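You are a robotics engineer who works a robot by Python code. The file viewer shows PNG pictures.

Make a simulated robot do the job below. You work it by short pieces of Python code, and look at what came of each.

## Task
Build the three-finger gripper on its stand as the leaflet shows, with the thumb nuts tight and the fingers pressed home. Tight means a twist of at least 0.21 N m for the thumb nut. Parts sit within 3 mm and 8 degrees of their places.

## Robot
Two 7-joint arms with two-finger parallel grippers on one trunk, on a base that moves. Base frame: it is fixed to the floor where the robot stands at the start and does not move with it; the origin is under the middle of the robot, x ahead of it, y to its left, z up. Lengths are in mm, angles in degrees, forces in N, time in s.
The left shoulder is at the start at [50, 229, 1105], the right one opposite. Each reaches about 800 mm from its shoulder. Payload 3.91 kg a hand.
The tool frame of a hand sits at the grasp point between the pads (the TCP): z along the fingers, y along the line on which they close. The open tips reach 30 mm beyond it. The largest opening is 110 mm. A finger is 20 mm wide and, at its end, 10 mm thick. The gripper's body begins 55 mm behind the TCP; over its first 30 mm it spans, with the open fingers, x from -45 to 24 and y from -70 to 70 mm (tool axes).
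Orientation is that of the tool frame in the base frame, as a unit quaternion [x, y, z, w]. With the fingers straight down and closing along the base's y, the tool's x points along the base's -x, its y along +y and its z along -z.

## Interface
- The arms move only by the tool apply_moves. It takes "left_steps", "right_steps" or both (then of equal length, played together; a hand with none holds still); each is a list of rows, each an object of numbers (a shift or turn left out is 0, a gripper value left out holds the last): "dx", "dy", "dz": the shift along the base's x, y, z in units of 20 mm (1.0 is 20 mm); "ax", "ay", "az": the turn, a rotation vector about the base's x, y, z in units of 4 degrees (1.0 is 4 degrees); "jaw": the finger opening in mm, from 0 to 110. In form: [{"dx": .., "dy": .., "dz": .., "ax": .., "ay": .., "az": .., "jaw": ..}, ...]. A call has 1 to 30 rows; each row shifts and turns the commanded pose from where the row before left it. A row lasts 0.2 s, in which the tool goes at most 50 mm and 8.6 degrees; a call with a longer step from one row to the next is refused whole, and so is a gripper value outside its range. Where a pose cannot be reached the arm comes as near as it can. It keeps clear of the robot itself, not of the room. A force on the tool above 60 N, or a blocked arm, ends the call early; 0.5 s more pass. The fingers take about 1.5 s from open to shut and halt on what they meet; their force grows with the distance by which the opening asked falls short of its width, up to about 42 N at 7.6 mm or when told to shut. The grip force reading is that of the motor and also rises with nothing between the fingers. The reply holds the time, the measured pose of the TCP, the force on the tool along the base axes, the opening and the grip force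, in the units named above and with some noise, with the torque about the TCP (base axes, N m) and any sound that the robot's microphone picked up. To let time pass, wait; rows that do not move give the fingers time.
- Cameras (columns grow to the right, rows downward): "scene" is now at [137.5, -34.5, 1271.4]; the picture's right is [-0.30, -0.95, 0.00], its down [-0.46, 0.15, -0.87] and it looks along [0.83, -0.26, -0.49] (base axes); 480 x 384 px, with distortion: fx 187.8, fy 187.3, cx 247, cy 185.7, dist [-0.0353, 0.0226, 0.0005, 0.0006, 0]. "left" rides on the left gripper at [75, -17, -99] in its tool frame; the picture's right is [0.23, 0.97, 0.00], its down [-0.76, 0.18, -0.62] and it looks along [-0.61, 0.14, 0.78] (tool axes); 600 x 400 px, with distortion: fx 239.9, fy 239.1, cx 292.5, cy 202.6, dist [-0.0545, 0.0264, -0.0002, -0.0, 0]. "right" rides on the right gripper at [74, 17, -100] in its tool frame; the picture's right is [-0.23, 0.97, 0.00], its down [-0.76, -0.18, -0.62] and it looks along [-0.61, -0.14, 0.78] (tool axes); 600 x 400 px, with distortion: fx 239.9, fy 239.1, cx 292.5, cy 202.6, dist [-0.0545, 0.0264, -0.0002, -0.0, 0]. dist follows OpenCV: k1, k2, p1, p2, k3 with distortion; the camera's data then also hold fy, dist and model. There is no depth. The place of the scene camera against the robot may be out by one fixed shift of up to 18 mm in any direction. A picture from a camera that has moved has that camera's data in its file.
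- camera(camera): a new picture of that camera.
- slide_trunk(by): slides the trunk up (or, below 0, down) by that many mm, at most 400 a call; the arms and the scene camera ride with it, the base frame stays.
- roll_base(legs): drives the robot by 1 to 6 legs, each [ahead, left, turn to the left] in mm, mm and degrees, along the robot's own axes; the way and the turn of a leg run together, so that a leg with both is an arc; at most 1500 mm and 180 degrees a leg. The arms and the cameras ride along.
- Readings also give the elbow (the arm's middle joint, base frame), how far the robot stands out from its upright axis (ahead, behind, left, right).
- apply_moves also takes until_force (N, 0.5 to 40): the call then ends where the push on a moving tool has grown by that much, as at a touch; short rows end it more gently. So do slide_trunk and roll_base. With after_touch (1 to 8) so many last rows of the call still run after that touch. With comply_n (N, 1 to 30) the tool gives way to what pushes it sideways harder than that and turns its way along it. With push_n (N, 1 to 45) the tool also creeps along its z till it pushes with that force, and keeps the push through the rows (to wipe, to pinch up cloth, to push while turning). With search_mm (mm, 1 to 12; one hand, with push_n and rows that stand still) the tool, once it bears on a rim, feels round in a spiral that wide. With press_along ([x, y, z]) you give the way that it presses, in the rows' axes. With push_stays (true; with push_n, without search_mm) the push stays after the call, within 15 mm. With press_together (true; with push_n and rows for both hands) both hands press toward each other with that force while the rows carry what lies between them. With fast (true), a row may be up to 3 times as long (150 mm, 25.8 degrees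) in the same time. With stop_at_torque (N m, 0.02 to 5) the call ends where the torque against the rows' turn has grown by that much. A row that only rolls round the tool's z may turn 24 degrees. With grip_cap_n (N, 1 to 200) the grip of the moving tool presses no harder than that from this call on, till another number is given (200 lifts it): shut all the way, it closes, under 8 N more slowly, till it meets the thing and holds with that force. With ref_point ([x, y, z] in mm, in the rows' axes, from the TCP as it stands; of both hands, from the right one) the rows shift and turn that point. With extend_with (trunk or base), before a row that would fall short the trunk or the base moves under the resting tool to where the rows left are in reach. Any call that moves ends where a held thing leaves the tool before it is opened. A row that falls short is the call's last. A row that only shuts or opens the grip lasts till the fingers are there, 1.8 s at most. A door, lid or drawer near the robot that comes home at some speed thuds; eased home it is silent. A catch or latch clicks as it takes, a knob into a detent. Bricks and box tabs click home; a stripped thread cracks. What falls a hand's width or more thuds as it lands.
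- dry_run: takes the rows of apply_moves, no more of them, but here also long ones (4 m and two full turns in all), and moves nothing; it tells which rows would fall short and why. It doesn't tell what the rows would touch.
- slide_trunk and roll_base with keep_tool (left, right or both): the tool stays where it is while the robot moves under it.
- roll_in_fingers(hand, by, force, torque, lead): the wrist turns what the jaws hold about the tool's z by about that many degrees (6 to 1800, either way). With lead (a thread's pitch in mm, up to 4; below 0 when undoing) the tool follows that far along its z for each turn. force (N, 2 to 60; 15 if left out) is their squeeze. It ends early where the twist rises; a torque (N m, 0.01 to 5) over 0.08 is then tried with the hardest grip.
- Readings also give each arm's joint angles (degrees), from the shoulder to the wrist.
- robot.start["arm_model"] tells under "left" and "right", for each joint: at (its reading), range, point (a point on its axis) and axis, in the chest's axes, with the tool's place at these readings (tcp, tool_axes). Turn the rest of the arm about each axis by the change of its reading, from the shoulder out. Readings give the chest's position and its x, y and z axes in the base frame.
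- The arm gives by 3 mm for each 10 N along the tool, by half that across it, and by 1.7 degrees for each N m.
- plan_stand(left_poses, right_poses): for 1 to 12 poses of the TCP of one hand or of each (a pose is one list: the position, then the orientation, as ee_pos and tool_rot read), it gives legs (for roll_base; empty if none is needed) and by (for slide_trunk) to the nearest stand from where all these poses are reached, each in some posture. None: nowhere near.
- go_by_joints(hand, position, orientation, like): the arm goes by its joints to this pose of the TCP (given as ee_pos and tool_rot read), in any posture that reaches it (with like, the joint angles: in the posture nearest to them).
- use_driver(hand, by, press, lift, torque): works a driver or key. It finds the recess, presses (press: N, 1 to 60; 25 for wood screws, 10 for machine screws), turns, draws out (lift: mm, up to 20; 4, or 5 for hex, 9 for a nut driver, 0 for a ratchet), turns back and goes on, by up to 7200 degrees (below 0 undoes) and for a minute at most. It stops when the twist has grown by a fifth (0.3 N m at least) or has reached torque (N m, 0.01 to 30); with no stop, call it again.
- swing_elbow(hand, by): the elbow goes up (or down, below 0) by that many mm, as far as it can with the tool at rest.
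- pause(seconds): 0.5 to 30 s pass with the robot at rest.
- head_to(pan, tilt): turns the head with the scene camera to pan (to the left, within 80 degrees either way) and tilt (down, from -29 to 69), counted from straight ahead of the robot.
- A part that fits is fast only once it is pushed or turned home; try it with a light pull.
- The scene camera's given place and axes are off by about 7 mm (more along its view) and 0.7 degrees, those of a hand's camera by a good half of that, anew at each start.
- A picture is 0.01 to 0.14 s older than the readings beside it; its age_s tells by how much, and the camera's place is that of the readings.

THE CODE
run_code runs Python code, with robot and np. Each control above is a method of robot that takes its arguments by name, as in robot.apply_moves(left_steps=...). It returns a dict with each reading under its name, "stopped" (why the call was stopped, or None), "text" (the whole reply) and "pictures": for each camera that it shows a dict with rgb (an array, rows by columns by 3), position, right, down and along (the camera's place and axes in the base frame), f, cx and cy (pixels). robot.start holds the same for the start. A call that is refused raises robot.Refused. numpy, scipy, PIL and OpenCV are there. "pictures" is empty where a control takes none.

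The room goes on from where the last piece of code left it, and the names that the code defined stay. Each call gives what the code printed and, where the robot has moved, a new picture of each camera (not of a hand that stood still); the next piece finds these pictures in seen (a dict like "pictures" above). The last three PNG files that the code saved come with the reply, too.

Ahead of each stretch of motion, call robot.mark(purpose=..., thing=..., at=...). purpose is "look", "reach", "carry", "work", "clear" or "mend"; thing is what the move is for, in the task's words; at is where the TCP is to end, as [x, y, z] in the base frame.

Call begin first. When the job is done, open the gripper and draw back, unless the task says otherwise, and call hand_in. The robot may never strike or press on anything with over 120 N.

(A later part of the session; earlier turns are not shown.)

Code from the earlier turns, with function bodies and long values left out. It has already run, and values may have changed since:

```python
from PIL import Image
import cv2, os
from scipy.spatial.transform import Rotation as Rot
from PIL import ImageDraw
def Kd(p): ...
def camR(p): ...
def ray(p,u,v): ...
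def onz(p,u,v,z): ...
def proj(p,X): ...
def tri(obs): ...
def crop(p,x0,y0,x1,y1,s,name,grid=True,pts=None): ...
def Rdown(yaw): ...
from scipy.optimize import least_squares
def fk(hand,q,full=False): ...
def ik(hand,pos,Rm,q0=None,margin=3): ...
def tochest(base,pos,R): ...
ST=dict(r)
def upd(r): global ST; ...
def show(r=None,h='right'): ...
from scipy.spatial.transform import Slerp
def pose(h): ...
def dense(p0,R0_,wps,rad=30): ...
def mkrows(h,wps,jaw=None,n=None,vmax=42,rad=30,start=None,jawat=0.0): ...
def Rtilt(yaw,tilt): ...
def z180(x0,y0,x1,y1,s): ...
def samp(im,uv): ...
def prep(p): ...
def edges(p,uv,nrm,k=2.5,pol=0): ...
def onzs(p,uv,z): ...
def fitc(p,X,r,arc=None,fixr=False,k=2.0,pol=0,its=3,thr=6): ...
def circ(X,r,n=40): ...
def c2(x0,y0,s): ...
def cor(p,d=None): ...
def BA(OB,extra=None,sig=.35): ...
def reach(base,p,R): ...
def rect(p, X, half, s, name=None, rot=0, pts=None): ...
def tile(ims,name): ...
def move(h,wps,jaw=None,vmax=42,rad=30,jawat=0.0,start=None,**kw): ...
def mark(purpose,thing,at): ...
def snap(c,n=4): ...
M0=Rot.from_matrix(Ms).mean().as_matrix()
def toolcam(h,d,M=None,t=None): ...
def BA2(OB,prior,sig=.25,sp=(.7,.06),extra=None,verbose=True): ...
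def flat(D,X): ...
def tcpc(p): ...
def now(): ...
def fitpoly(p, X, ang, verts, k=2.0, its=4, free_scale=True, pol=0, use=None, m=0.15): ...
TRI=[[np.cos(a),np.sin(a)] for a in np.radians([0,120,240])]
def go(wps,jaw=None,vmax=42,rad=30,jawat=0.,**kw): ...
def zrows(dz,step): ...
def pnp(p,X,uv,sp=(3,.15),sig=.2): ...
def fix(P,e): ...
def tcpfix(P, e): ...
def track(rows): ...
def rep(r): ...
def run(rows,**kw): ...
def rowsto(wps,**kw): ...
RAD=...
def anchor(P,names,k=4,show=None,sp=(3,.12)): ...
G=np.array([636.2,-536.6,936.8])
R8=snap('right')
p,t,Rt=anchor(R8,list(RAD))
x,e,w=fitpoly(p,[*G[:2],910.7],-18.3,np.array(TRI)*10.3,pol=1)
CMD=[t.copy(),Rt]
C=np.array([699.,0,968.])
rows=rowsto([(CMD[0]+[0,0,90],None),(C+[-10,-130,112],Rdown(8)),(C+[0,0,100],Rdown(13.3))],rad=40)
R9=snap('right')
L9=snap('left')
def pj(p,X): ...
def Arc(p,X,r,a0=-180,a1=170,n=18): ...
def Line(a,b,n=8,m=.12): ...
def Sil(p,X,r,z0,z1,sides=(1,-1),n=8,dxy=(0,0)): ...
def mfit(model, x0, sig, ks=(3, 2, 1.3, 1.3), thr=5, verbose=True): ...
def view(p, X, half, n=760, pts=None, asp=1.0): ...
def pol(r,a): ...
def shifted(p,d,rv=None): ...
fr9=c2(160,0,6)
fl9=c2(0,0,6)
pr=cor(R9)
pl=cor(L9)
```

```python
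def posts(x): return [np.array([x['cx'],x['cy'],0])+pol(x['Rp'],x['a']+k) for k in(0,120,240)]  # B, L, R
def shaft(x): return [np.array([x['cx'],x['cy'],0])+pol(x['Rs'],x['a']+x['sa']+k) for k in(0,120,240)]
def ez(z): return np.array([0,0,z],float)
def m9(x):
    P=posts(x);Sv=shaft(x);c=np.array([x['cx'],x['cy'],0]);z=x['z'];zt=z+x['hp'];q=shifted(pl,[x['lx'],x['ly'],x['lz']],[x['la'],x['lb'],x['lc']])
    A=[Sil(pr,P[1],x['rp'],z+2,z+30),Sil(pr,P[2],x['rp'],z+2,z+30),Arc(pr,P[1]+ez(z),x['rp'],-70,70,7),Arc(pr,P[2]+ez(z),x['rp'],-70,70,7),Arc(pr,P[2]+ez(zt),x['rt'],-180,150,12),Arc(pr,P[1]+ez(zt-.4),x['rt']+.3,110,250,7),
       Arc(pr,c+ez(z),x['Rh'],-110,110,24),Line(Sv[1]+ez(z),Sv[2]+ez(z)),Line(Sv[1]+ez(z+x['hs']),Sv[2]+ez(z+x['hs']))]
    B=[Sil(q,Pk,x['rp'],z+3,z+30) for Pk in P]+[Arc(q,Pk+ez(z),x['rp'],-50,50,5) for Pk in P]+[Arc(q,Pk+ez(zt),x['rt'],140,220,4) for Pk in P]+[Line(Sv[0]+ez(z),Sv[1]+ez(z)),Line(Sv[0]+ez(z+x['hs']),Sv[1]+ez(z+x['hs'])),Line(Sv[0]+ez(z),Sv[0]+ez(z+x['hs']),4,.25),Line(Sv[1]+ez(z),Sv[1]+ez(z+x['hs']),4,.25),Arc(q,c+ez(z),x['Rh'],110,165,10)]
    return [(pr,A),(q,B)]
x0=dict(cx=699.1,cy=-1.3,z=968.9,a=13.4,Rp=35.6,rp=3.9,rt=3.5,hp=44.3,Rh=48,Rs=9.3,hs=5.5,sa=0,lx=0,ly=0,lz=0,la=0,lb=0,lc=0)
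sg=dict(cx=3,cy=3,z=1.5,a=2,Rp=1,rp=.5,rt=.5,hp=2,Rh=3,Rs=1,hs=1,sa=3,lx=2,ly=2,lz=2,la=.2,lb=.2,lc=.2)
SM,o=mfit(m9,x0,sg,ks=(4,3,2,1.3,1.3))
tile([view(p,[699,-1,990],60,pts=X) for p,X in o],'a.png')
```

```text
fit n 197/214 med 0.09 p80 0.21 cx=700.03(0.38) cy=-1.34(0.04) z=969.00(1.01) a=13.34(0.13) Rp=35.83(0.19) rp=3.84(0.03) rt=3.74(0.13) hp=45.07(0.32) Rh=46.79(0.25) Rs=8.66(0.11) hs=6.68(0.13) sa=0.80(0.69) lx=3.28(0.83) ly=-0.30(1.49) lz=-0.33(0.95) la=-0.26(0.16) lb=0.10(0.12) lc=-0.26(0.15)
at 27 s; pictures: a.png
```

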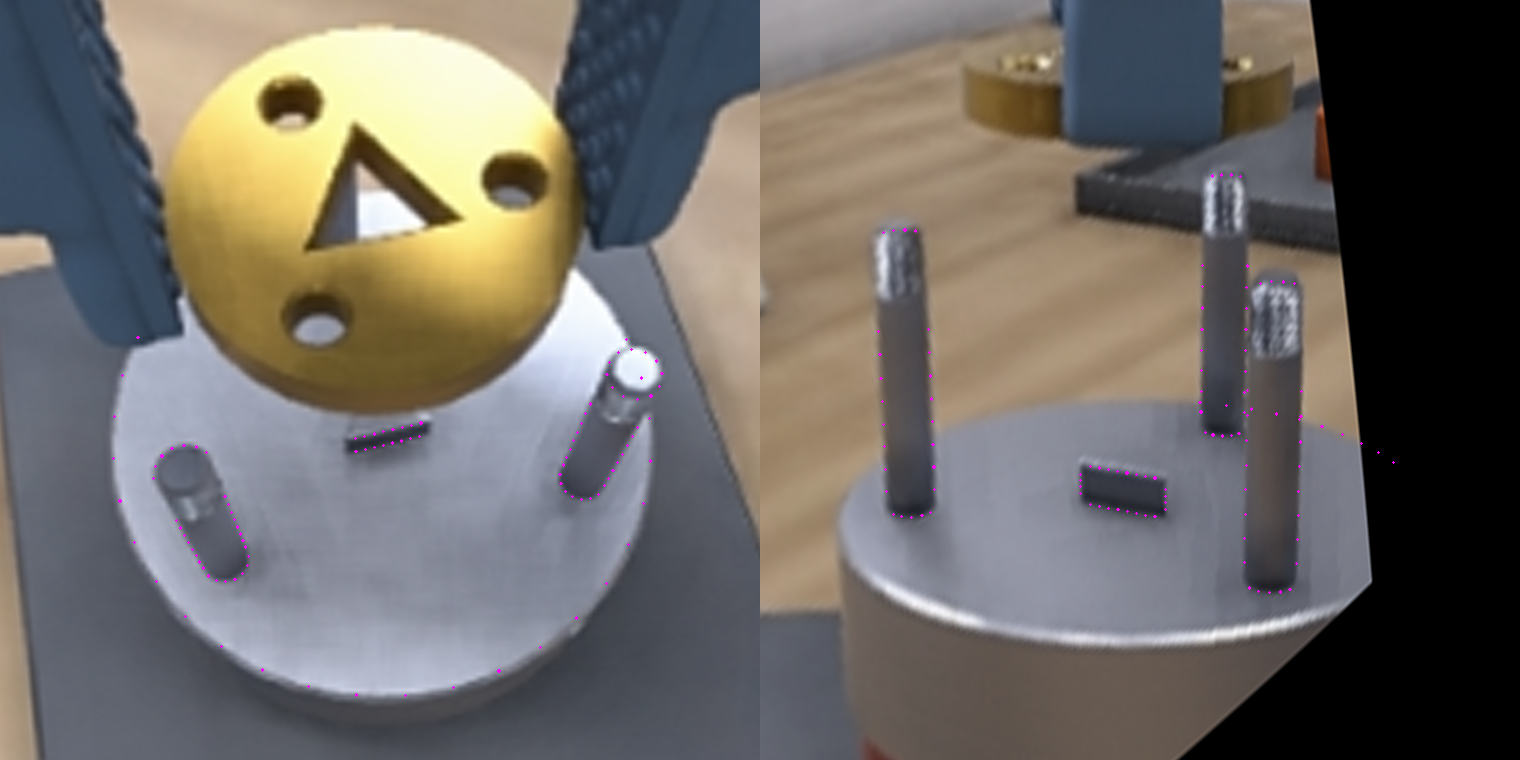

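```python
t9,Rt9=tcpc(R9);d0=t9+Rt9.apply([.44,.26,25.2]);print(d0)
def mdisc(x,pr,q):
    c=np.array([x['dx'],x['dy'],x['dz']]);Tv=[c+pol(x['Rt'],x['da']+k) for k in(0,120,240)]
    A=[Arc(pr,c,24.82,-60,60,10),Arc(pr,c,24.82,130,230,10)]+[Line(Tv[i],Tv[(i+1)%3]) for i in range(3)]
    B=[Sil(q,c,x['rd'],c[2]-5.5,c[2]-1.5,n=4),Arc(q,c-ez(x['th']),x['rd'],45,75,4),Arc(q,c-ez(x['th']),x['rd'],-75,-35,4),Arc(q,c,x['rd'],45,75,4),Arc(q,c,x['rd'],-75,-35,4)]
    return A,B
def m9b(x):
    (p1,A),(q,B)=m9(x);P=posts(x);B=B[:6]+B[9:];a,b=mdisc(x,pr,q);return [(p1,A+a),(q,B+b)]
x0=dict(SM,Rp=36.,dx=d0[0],dy=d0[1],dz=d0[2],da=13.2,Rt=10.4,th=7,rd=24.9)
sg=dict(cx=3,cy=3,z=3,a=2,rp=.5,rt=.5,hp=2,Rh=3,Rs=1,hs=1,sa=3,lx=2,ly=2,lz=2,la=.2,lb=.2,lc=.2,dx=1,dy=1,dz=1,da=3,Rt=.5,th=1,rd=.2)
SM,o=mfit(m9b,x0,sg)
tile([view(p,[699,-1,1005],60,pts=X) for p,X in o],'a.png')
print(Rt9.inv().apply(np.array([SM['dx'],SM['dy'],SM['dz']])-t9))
```

```text
[ 700.4     0.19 1041.34]
fit n 257/270 med 0.10 p80 0.19 cx=700.36(0.07) cy=-1.35(0.04) z=968.18(0.23) a=13.26(0.10) rp=3.85(0.02) rt=3.05(0.07) hp=47.17(0.24) Rh=47.00(0.08) Rs=8.69(0.09) hs=6.69(0.13) sa=0.85(0.68) lx=3.78(0.62) ly=1.24(0.43) lz=-0.58(0.64) la=-0.27(0.12) lb=0.09(0.09) lc=-0.34(0.11) dx=700.98(0.13) dy=-0.32(0.05) dz=1041.23(0.20) da=12.95(0.59) Rt=11.07(0.11) th=8.00(0.15) rd=24.73(0.08)
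[-0.   -0.38 25.32]
at 27 s; pictures: a.png
```

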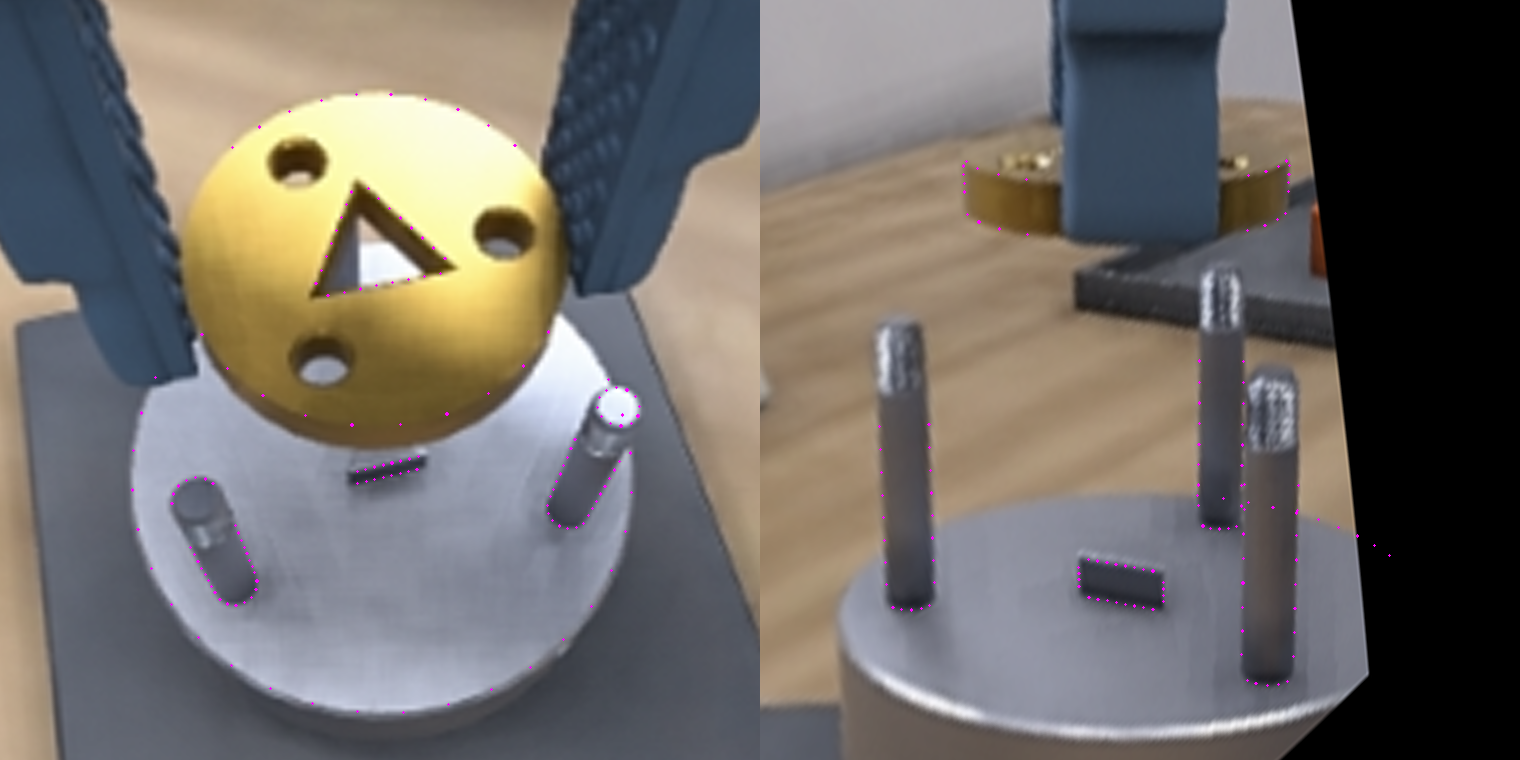

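```python
C=np.array([SM['cx'],SM['cy'],SM['z']]);SM['sa']=0;POST=posts(SM)
LFIX=shifted(pl,[SM['lx'],SM['ly'],SM['lz']],[SM['la'],SM['lb'],SM['lc']])
def lcam(n=4):
    p=snap('left',n)
    for k in('position','right','down','along'):p[k]=LFIX[k]
    return p
def rcam(n=4):
    # right picture, posed at the commanded pose (to be refined by a fit)
    p=snap('right',n);t,Rt=tcpc(p);Rm=Slerp([0,1],Rot.concatenate([CMD[1],Rt]))(.7).as_matrix()
    q=dict(p);q['position']=CMD[0]+Rm@np.array([74,17,-100.]);q['right'],q['down'],q['along']=(Rm@M0).T;q['data']=(t,Rt);q['Rt']=Rot.from_matrix(Rm);q['cmd']=CMD[0].copy();prep(q)
    return cor(q)
CMD=[t9.copy(),Rt9]
off=np.array([SM['dx'],SM['dy'],SM['dz']])-t9
go([(C+ez(7+3+8)-off,Rdown(13.4))],vmax=22)
Ra=rcam();La=lcam()
def mA(x):
    p=shifted(Ra,[x['rx'],x['ry'],x['rz']]);q=shifted(La,[x['lx'],x['ly'],x['lz']]);P=POST;z=C[2];zt=z+SM['hp']
    A=[Sil(p,P[1],3.85,z+2,z+30),Sil(p,P[2],3.85,z+2,z+30),Arc(p,P[1]+ez(z),3.85,-70,70,7),Arc(p,P[2]+ez(z),3.85,-70,70,7),Arc(p,C,47,-75,75,24)]
    B=[Sil(q,P[0],3.85,z+22,z+34),Sil(q,P[1],3.85,z+22,z+34),Sil(q,P[1],3.85,z+2,z+8,n=3)]+[Arc(q,P[k]+ez(z),3.85,-50,50,5) for k in(0,1)]
    a,b=mdisc(x,p,q);return [(p,A+a),(q,B+b)]
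d0=CMD[0]+off
x,o=mfit(mA,dict(SM,rx=0,ry=0,rz=0,lx=0,ly=0,lz=0,dx=d0[0],dy=d0[1],dz=d0[2]),dict(rx=2,ry=2,rz=2,lx=.3,ly=.3,lz=.3,dx=2,dy=2,dz=2,da=2,Rt=.3),ks=(4,3,2,1.3))
print(np.array([x['dx'],x['dy'],x['dz']])-C)
tile([view(p,C+ez(15),55,pts=X) for p,X in o],'a.png')
```

```text
t 28.3 CMD [ 700.16   -1.03 1011.5 ] cam-CMD [-1.98  1.13  3.34] rd-CMD [0.64 0.73 3.8 ] yaw 13.72 lean [-0.2   0.15] F [-0.4, 0.1, -1.0] T [0.03, 0.01, 0.02] open 49.7 g 24.8 j7 -126.4 
fit n 171/186 med 0.10 p80 0.20 rx=-0.44(0.05) ry=-0.44(0.03) rz=2.24(0.19) lx=0.06(0.04) ly=-0.12(0.24) lz=-0.10(0.14) dx=700.06(0.09) dy=-1.79(0.07) dz=987.76(0.14) da=13.29(0.52) Rt=11.17(0.09)
[-0.3  -0.43 19.58]
at 28 s; pictures: scene, right, a.png
```

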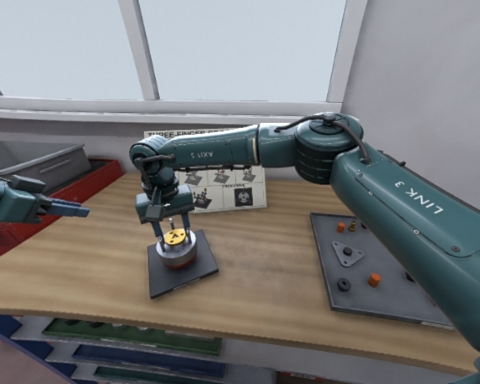

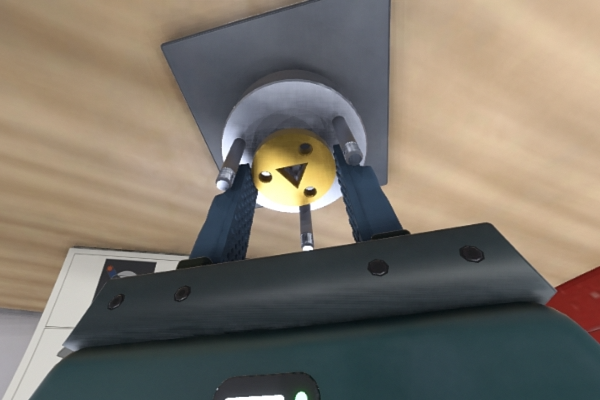

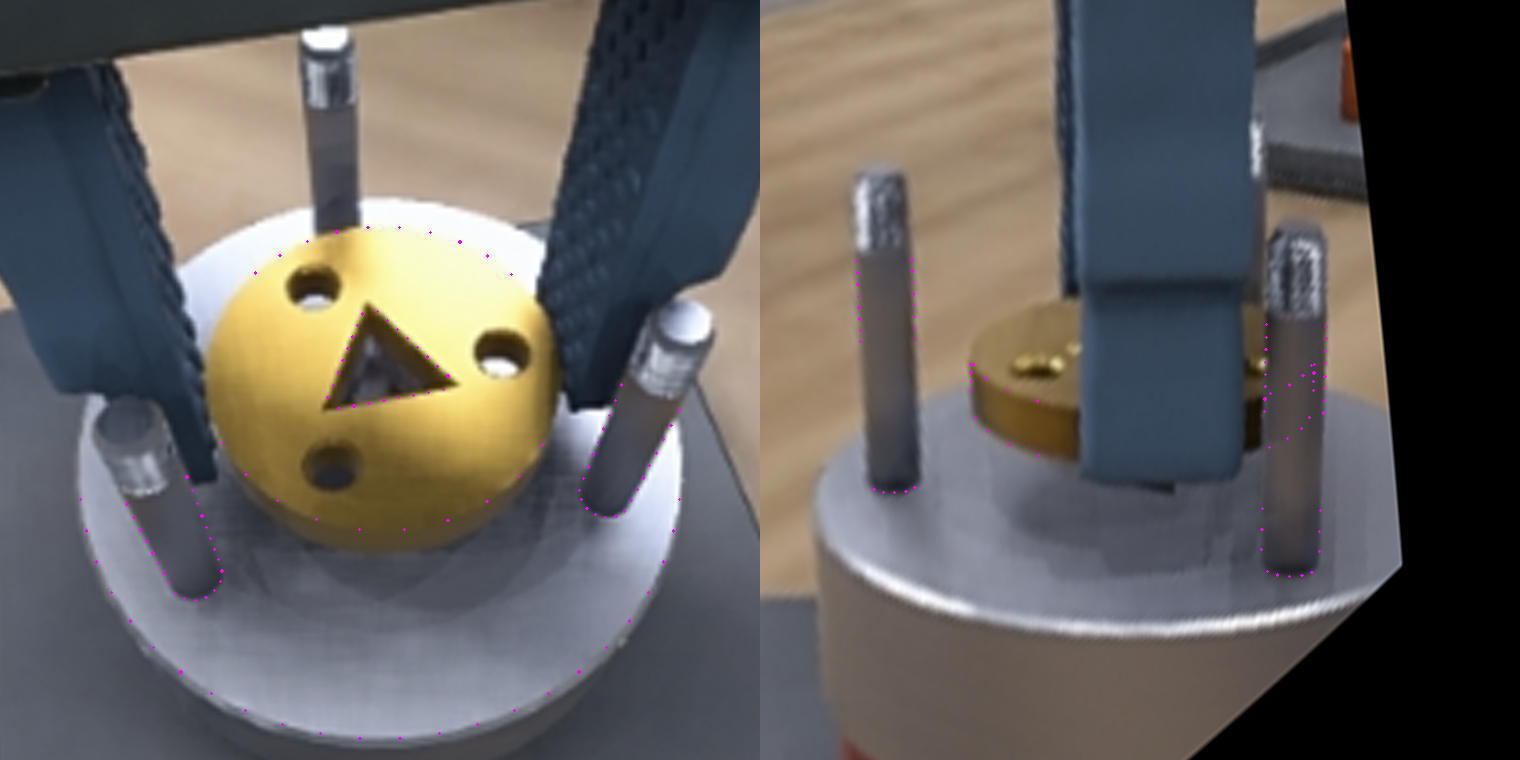

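```python
CMD[0]=CMD[0]+[x['rx'],x['ry'],x['rz']-.3]
rows=[dict(dx=.3/20,dy=.4/20,dz=-2/20)]+zrows(-11.5,1.15)
run(rows,until_force=4)
Ra=rcam();La=lcam();d0=C+ez(8.5)
x,o=mfit(mA,dict(SM,rx=0,ry=0,rz=1,lx=0,ly=0,lz=0,dx=d0[0],dy=d0[1],dz=d0[2]),dict(rx=2,ry=2,rz=3,lx=.3,ly=.3,lz=.3,dx=2,dy=2,dz=3,da=2,Rt=.3),ks=(4,3,2,1.3))
print(np.array([x['dx'],x['dy'],x['dz']])-C)
tile([view(p,C+ez(15),55,pts=X) for p,X in o],'a.png')
```

```text
t 31.2 CMD [700.01  -1.08 999.93] cam-CMD [0.62 0.25 2.63] rd-CMD [1.59 0.08 2.67] yaw 13.68 lean [-0.11  0.28] F [-1.1, -0.7, -0.2] T [-0.01, -0.01, -0.01] open 49.7 g 24.8 j7 -126.3 ["stopped in row 11 (right hand): the force on the tool changed by as much as was asked; the commanded pose now lies on the row's line, as far along as the tool got"]
fit n 178/186 med 0.15 p80 0.36 rx=0.42(0.05) ry=-0.45(0.04) rz=1.82(0.19) lx=-0.04(0.05) ly=-0.17(0.28) lz=-0.17(0.17) dx=700.44(0.12) dy=-1.44(0.08) dz=975.66(0.17) da=13.30(0.79) Rt=8.40(0.13)
[ 0.08 -0.09  7.48]
at 31 s; pictures: scene, right, a.png
```

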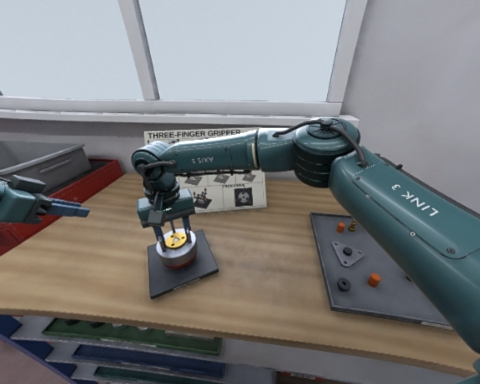

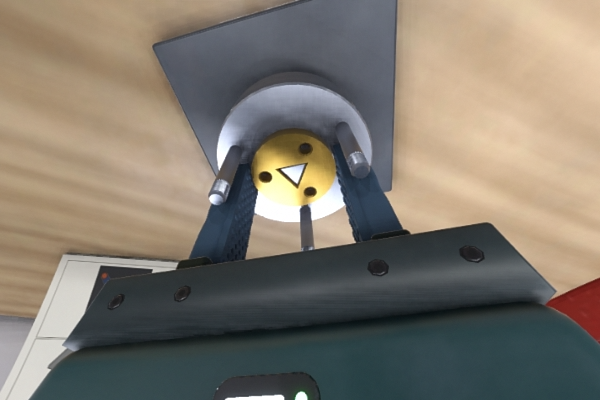

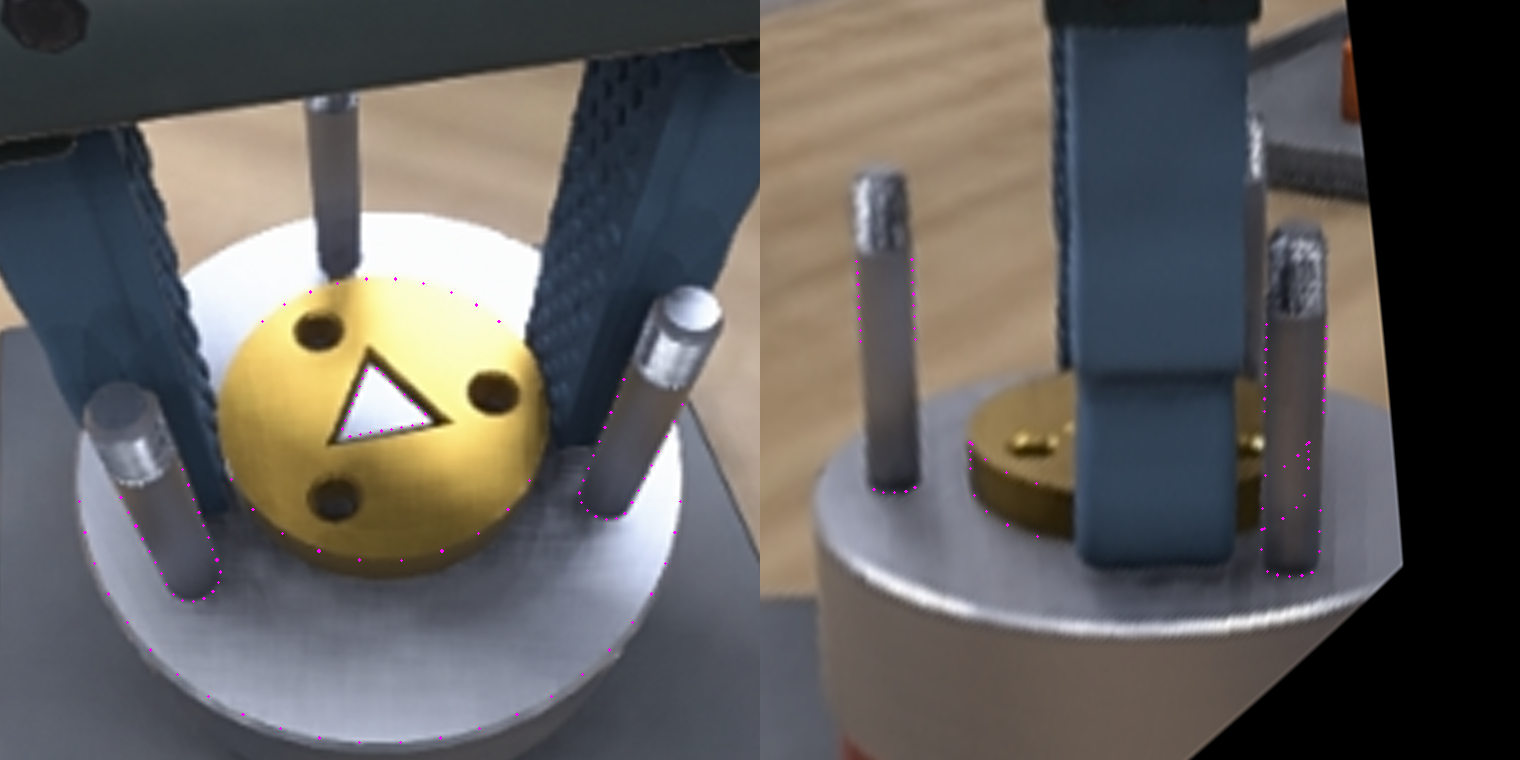

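```python
CMD[0]=CMD[0]+[x['rx'],x['ry'],x['rz']-.3]
mark('clear','crank disc',CMD[0]+ez(68))
run([dict(jaw=57)]+rowsto([(CMD[0]+ez(68),None)],vmax=30))
Ra=rcam();La=lcam();Rdisc,Ldisc=Ra,La
G=np.array([690.8,-525.4,0]);mark('reach','bush',G+ez(950))
go([(CMD[0]+[-5,-100,10],None),(G+ez(1030),Rdown(-20)),(G+ez(974),None)],jaw=32,rad=40)
Rb=rcam()
tile([view(Ra,C+ez(15),55,600),view(La,C+ez(15),55,600),view(Rb,G+ez(925),45,600)],'a.png')
```

```text
t 32.8 CMD [ 700.43   -1.53 1069.46] cam-CMD [-1.41  0.39  0.  ] rd-CMD [-1.13  1.13  2.14] yaw 13.66 lean [-0.11  0.23] F [0.0, -0.5, -0.4] T [0.02, -0.01, 0.04] open 57.6 g 0.0 j7 -127.7 
t 36.4 CMD [ 690.8 -525.4  974. ] cam-CMD [-2.06  0.21 -1.22] rd-CMD [-1.2  0.2 -0.4] yaw -19.83 lean [-0.18 -0.11] F [0.0, -0.2, 1.1] T [0.03, 0.01, 0.01] open 31.8 g 0.0 j7 -144.3
at 36 s; pictures: scene, right, a.png
```

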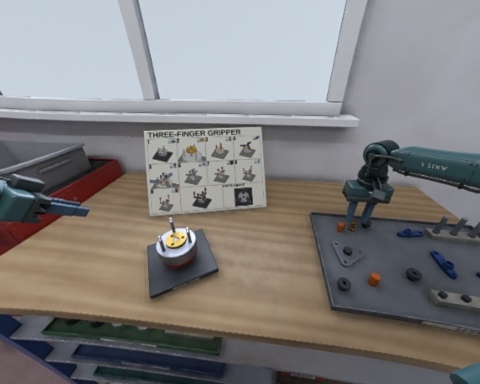

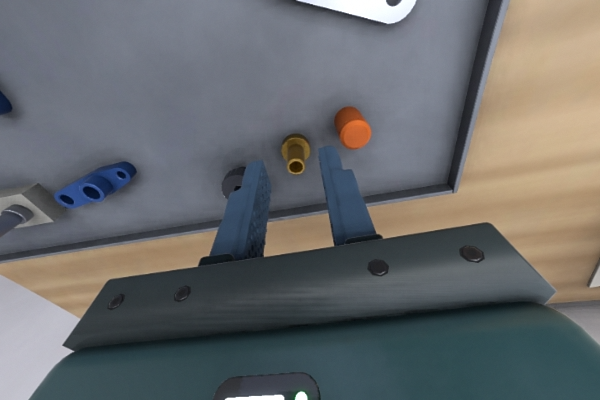

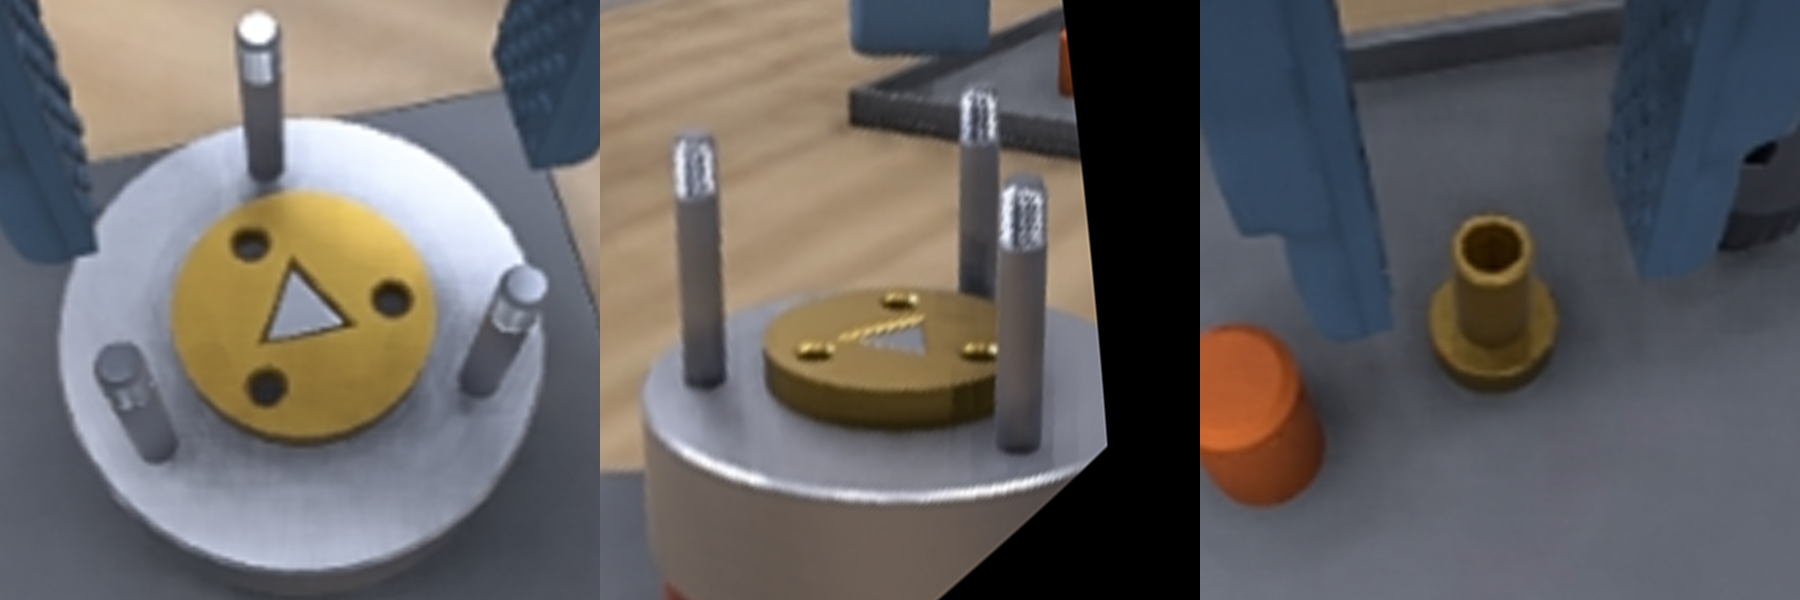

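```python
def mD(x):
    p=shifted(Rdisc,[x['rx'],x['ry'],x['rz']],[x['ra'],x['rb'],x['rc']]);P=POST;z=C[2];c=np.array([x['dx'],x['dy'],z+x['th']]);q=Ldisc
    Tv=[c+pol(x['Rt'],x['da']+k) for k in(0,120,240)]
    A=[Sil(p,Pk,3.85,z+4,z+30) for Pk in P]+[Arc(p,Pk+ez(z),3.85,-70,70,7) for Pk in P]+[Arc(p,C,47,-85,85,24),Arc(p,c,x['rd'],70,290,16)]+[Arc(p,c+pol(x['Rq'],x['qa']+k),x['rq'],n=12,a1=150) for k in(0,120,240)]
    B=[Arc(q,c,x['rd'],-80,40,12),Arc(q,c,x['rd'],150,260,10),Arc(q,c-ez(x['th']),x['rd'],-70,35,10)]
    return [(p,A),(q,B)]
DM,o=mfit(mD,dict(rx=0,ry=0,rz=0,ra=0,rb=0,rc=0,dx=C[0],dy=C[1],th=7.7,rd=24.8,Rq=17,qa=38.5,rq=3.6,Rt=10,da=13),dict(rx=2,ry=2,rz=2,ra=.1,rb=.1,rc=.1,dx=1,dy=1,th=1,rd=.5,Rq=1,qa=3,rq=.5))
HOLE=[np.array([DM['dx'],DM['dy'],0])+pol(DM['Rq'],DM['qa']+k) for k in(0,120,240)]
for a,b in zip(POST,HOLE): d=b-a;print(a,b,np.linalg.norm(d),np.degrees(np.arctan2(d[1],d[0])))
im1=view(o[0][0],C+ez(15),55,pts=o[0][1])
ZT=903.
def bushA(p,x,c):
    return [Arc(p,c+ez(x['hb']),x['rs'],70,290,12),Arc(p,c+ez(x['hb']),x['ri'],n=12,a1=150),Sil(p,c,x['rs'],c[2]+x['hf']+9,c[2]+x['hb']-2,n=5),Arc(p,c,x['rf'],-70,70,10),Arc(p,c+ez(x['hf']),x['rf'],-120,120,14)]
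def mB(x): return [(Rb,bushA(Rb,x,np.array([x['bx'],x['by'],ZT])))]
x,o=mfit(mB,dict(bx=G[0],by=G[1],hb=31,hf=8,rs=5.8,ri=4.2,rf=11),dict(bx=3,by=3,hb=2,hf=1,rs=.5,ri=.5,rf=1),ks=(4,3,2,1.3,1.3))
tile([im1,view(Rb,G+ez(920),25,pts=o[0][1])],'a.png')
```

```text
fit n 175/177 med 0.10 p80 0.21 rx=-0.64(0.36) ry=0.07(0.32) rz=-0.76(0.33) ra=0.00(0.09) rb=-0.03(0.11) rc=0.06(0.09) dx=700.73(0.10) dy=-1.78(0.08) th=7.77(0.09) rd=24.93(0.08) Rq=16.93(0.08) qa=38.36(0.29) rq=3.90(0.06)
[735.4    6.91   0.  ] [714.01   8.72   0.  ] 21.469235225362883 175.15440477976372
[675.69  24.87   0.  ] [685.     4.46   0.  ] 22.430481336349384 -65.46825675314253
[689.99 -35.83   0.  ] [703.19 -18.53   0.  ] 21.758983459329556 52.64364549631711
fit n 51/58 med 0.10 p80 0.19 bx=694.86(0.16) by=-526.63(0.11) hb=30.61(0.35) hf=7.38(0.43) rs=4.31(0.07) ri=4.30(0.07) rf=10.37(0.10)
at 36 s; pictures: a.png
```

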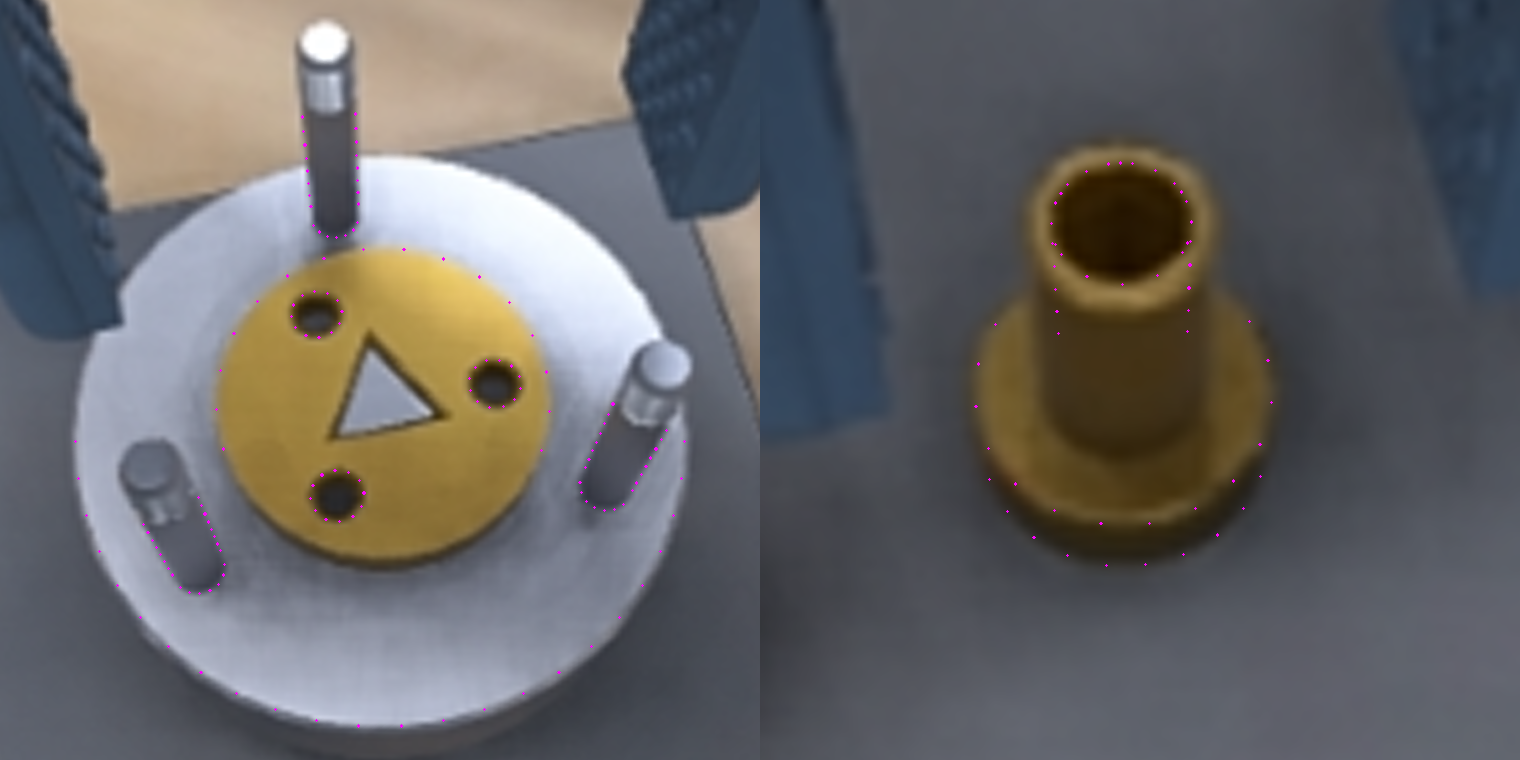

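```python
p,t,Rt=anchor(Rb,['levA_long','levA_boss','levA_short','plate3'],k=6)
BU=dict(hb=30.7,hf=8,rs=5.9,ri=4.3,rf=10.4)
def bushT(p,x,c):
    return [Arc(p,c+ez(x['hb']),x['ri'],n=12,a1=150),Sil(p,c,x['rs'],c[2]+x['hf']+9,c[2]+x['hb']-4,n=5),Arc(p,c,x['rf'],-60,60,10),Arc(p,c+ez(x['hf']),x['rf'],70,120,5),Arc(p,c+ez(x['hf']),x['rf'],-120,-70,5)]
def mB(x): return [(p,bushT(p,x,np.array([x['bx'],x['by'],ZT])))]
x,o=mfit(mB,dict(BU,bx=G[0],by=G[1]),dict(bx=3,by=3,hb=1,hf=.5,rs=.1,ri=.2,rf=.3),ks=(3,2,1.3,1.3))
view(p,G+ez(920),25,pts=o[0][1]).save('a.png')
```

```text
anchor ['levA_long', 'levA_boss', 'levA_short'] res [-0.33 -0.04  0.75 -0.13 -0.04  0.21] tcp-CMD [-2.61  0.6  -0.78] drot [-0.11  0.15  0.02]
fit n 39/42 med 0.10 p80 0.20 bx=691.82(0.12) by=-525.79(0.09) hb=30.69(0.30) hf=7.95(0.43) rs=5.85(0.10) ri=4.28(0.07) rf=10.24(0.09)
at 36 s; pictures: a.png
```

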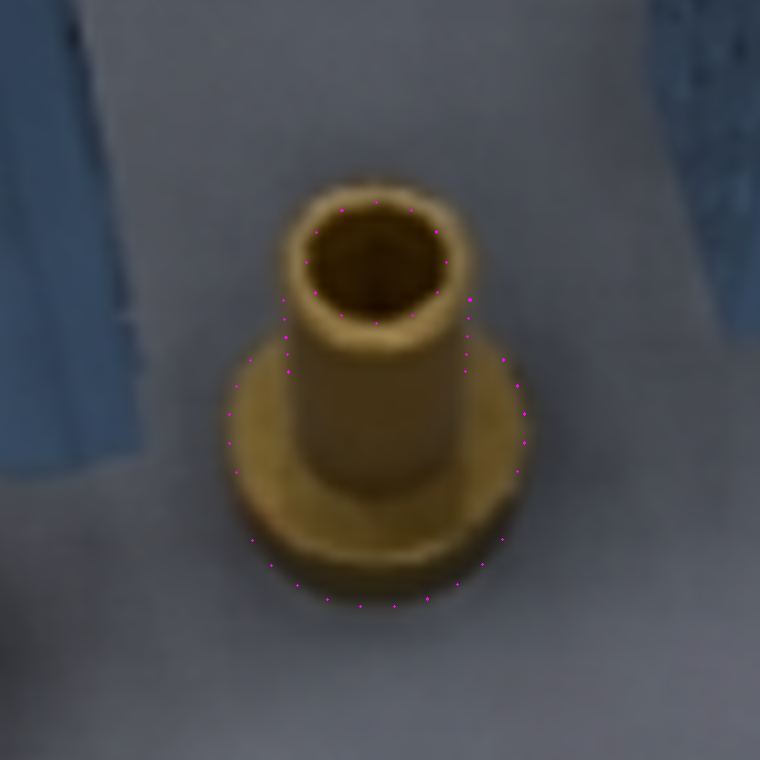

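```python
CMD=[t.copy(),Rt];G=np.array([x['bx'],x['by'],948.5])
def down_grip(G,R,jaw,cap,vmax=9):
    r=go([(G,R)],jaw=jaw,vmax=vmax,until_force=5)
    if r['stopped']: return False
    run([dict(jaw=0)],grip_cap_n=cap);return True
ok=down_grip(G,Rdown(-20),24,20)
Rg=rcam()
def inhand_bush(p,z=45.5):
    def m(x):
        c=p['cmd']+p['Rt'].apply([x['tx'],x['ty'],x['tz']])
        return [(p,[Arc(p,c+ez(30.7),4.3,n=12,a1=150),Arc(p,c,10.3,-50,50,10)])]
    x,o=mfit(m,dict(tx=0,ty=0,tz=z),dict(tx=3,ty=1,tz=1.),ks=(3,2,1.3,1.3));return np.array([x['tx'],x['ty'],x['tz']]),o
IH,o=inhand_bush(Rg);im0=view(Rg,G-ez(30),25,600,pts=o[0][1])
if ok and 9<ST['right_opening']<13:
    R_=Rdown(0);T=POST[0]+ez(C[2]+47.2+6)-R_.apply(IH);mark('carry','bush',T-ez(53))
    go([(CMD[0]+ez(85),None),(T+[0,-110,18],Rdown(-3)),(T+ez(14),R_),(T,None)],rad=35)
    Ra=rcam();La=lcam()
    tile([im0,view(Ra,POST[0]+ez(1020),45,600),view(La,POST[0]+ez(1020),45,600)],'a.png')
```

```text
t 38.0 CMD [ 691.82 -525.79  948.5 ] cam-CMD [3.63 1.82 2.58] rd-CMD [3.48 2.19 3.2 ] yaw -19.89 lean [-0.15 -0.06] F [0.6, -0.6, 0.5] T [0.0, 0.01, -0.02] open 23.8 g 0.0 j7 -144.7 
t 39.2 CMD [ 691.82 -525.79  948.5 ] cam-CMD [3.64 1.83 2.59] rd-CMD [3.48 2.19 3.2 ] yaw -19.90 lean [-0.14 -0.05] F [-0.07, -0.41, 0.19] T [0.01, -0.02, -0.02] open 11.2 g 19.0 j7 -144.7 
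fit n 17/22 med 0.26 p80 0.65 tx=-5.56(0.51) ty=-1.85(0.21) tz=58.27(0.97)
t 43.3 CMD [ 729.84    8.76 1079.65] cam-CMD [ 2.48 -0.26  2.49] rd-CMD [2.26 0.64 3.75] yaw 0.36 lean [-0.16  0.19] F [0.2, 0.2, -0.7] T [0.05, -0.01, 0.01] open 11.2 g 18.6 j7 -122.9
at 43 s; pictures: scene, right, a.png
```

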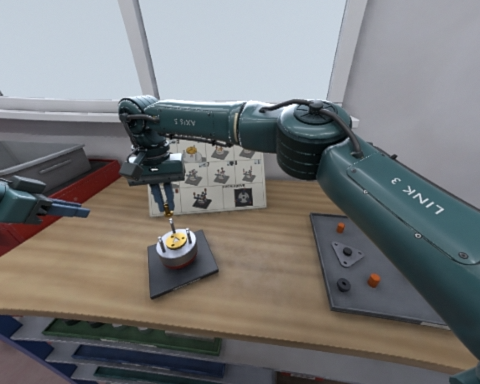

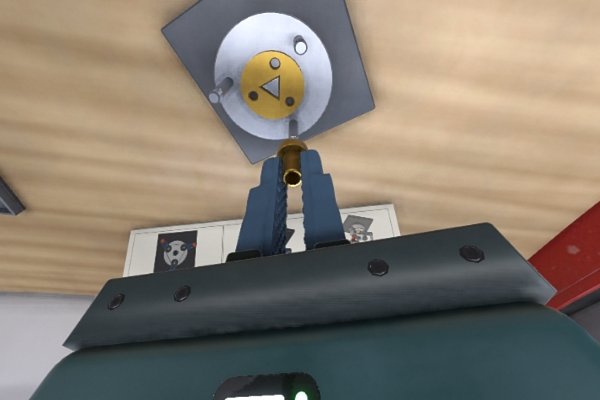

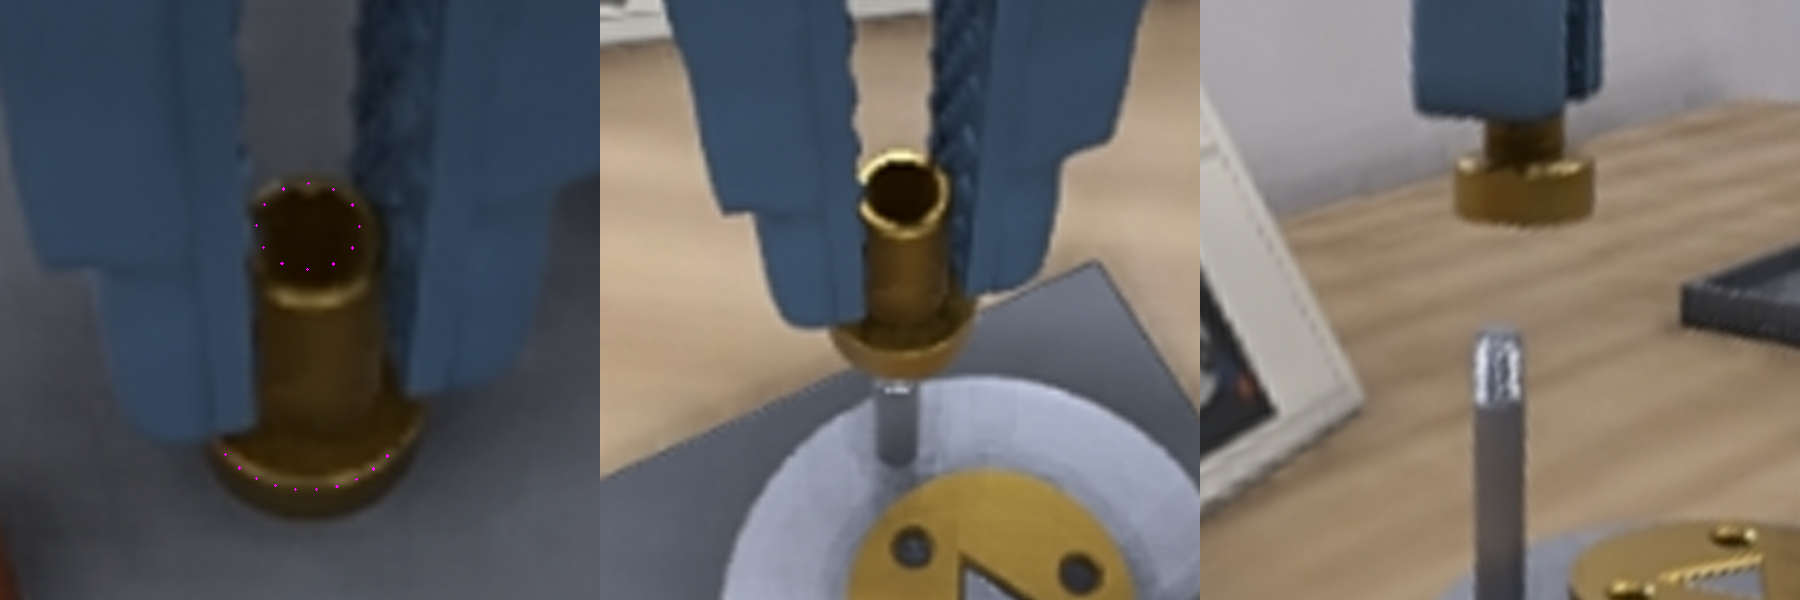

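```python
DC=np.array([DM['dx'],DM['dy'],C[2]+7.8])
def rfit(P,prims,ks=(6,4,2.5,1.3,1.3),x0=None):
    # refine the right camera's pose on fixed things
    def m(x):
        p=shifted(P,[x['rx'],x['ry'],x['rz']],[x['ra'],x['rb'],x['rc']]);return [(p,prims(p))]
    t,Rt=P['data'];d=.45*(t-P['cmd'])+.35*(P['tcp']['right'][0]-[.5,.3,1.3]-P['cmd']) if x0 is None else x0
    x,o=mfit(m,dict(rx=d[0],ry=d[1],rz=d[2],ra=0,rb=0,rc=0),dict(rx=2,ry=2,rz=2,ra=.1,rb=.1,rc=.12),ks=ks)
    p=o[0][0];dR=Rot.from_rotvec(np.radians([x['ra'],x['rb'],x['rc']]));p['Rt']=dR*P['Rt'];p['t']=p['position']+dR.apply(P['cmd']-P['position']);p['pts']=o[0][1];return p
def postE(p,k,z0=3,z1=30,base=True):
    return [Sil(p,POST[k],3.85,C[2]+z0,C[2]+z1)]+([Arc(p,POST[k]+ez(C[2]),3.85,-70,70,7)] if base else [])
def holesE(p,ks=(0,1,2)): return [Arc(p,HOLE[k]+ez(DC[2]),3.9,n=12,a1=150) for k in ks]
def axis_pt(x,h,pre='b'): return np.array([x[pre+'x']+h*x.get('ux',0)*.01745,x[pre+'y']+h*x.get('uy',0)*.01745,x[pre+'z']+h])
def SilA(p,x,r,h0,h1,**k):
    a=axis_pt(x,h0);b=axis_pt(x,h1);return Sil(p,a,r,a[2],b[2],dxy=(b-a)[:2],**k)
def bushH(p,q,x):
    return [Arc(p,axis_pt(x,30.7),4.3,n=12,a1=150),Arc(p,axis_pt(x,0.3),10.25,-55,55,10)],[SilA(q,x,10.25,1.5,6.5,n=5),SilA(q,x,5.85,11,14,n=3),Arc(q,axis_pt(x,0.2),10.25,-50,50,6)]
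def fit_held(p,q,E,b0,ks=(4,3,2,1.3,1.3),sb=2.5,lp=None,extra={},esig={}):
    def m(x):
        q2=shifted(q,[x['lx'],0,x['lz']]);a,b=E(p,q2,x);return [(p,a),(q2,b+(lp(q2) if lp else []))]
    x,o=mfit(m,dict(bx=b0[0],by=b0[1],bz=b0[2],ux=0,uy=0,lx=0,lz=0,**extra),dict(bx=sb,by=sb,bz=sb,ux=.7,uy=.4,lx=.3 if lp else .01,lz=.2 if lp else .01,**esig),ks=ks)
    b=np.array([x['bx'],x['by'],x['bz']]);print('in tool',p['Rt'].inv().apply(b-p['t']),'tcp-CMD',p['t']-CMD[0]);return b,x,o
p=rfit(Ra,lambda p:postE(p,1)+postE(p,2)+postE(p,0,3,25)+holesE(p)+[Arc(p,C,47,-100,100,24),Arc(p,DC,24.9,70,290,16)])
b,x,o=fit_held(p,La,bushH,p['t']+p['Rt'].apply([0,0,47]),lp=lambda q:postE(q,0))
print(b-POST[0]-ez(C[2]+47.2))
tile([view(p,POST[0]+ez(1010),55,pts=np.r_[p['pts'],o[0][1]]),view(o[1][0],POST[0]+ez(1020),40,pts=o[1][1])],'a.png')
```

```text
fit n 145/145 med 0.13 p80 0.27 rx=3.69(0.39) ry=-1.02(0.31) rz=2.09(0.23) ra=-0.00(0.09) rb=-0.03(0.10) rc=-0.30(0.08)
fit n 66/67 med 0.09 p80 0.18 bx=731.51(0.09) by=7.19(0.15) bz=1033.59(0.18) ux=0.21(0.28) uy=-0.38(0.32) lx=-0.04(0.06) lz=0.06(0.13)
in tool [ 1.93 -0.28 48.19] tcp-CMD [ 3.67 -1.39  2.13]
[-3.89  0.29 18.21]
at 43 s; pictures: a.png
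```

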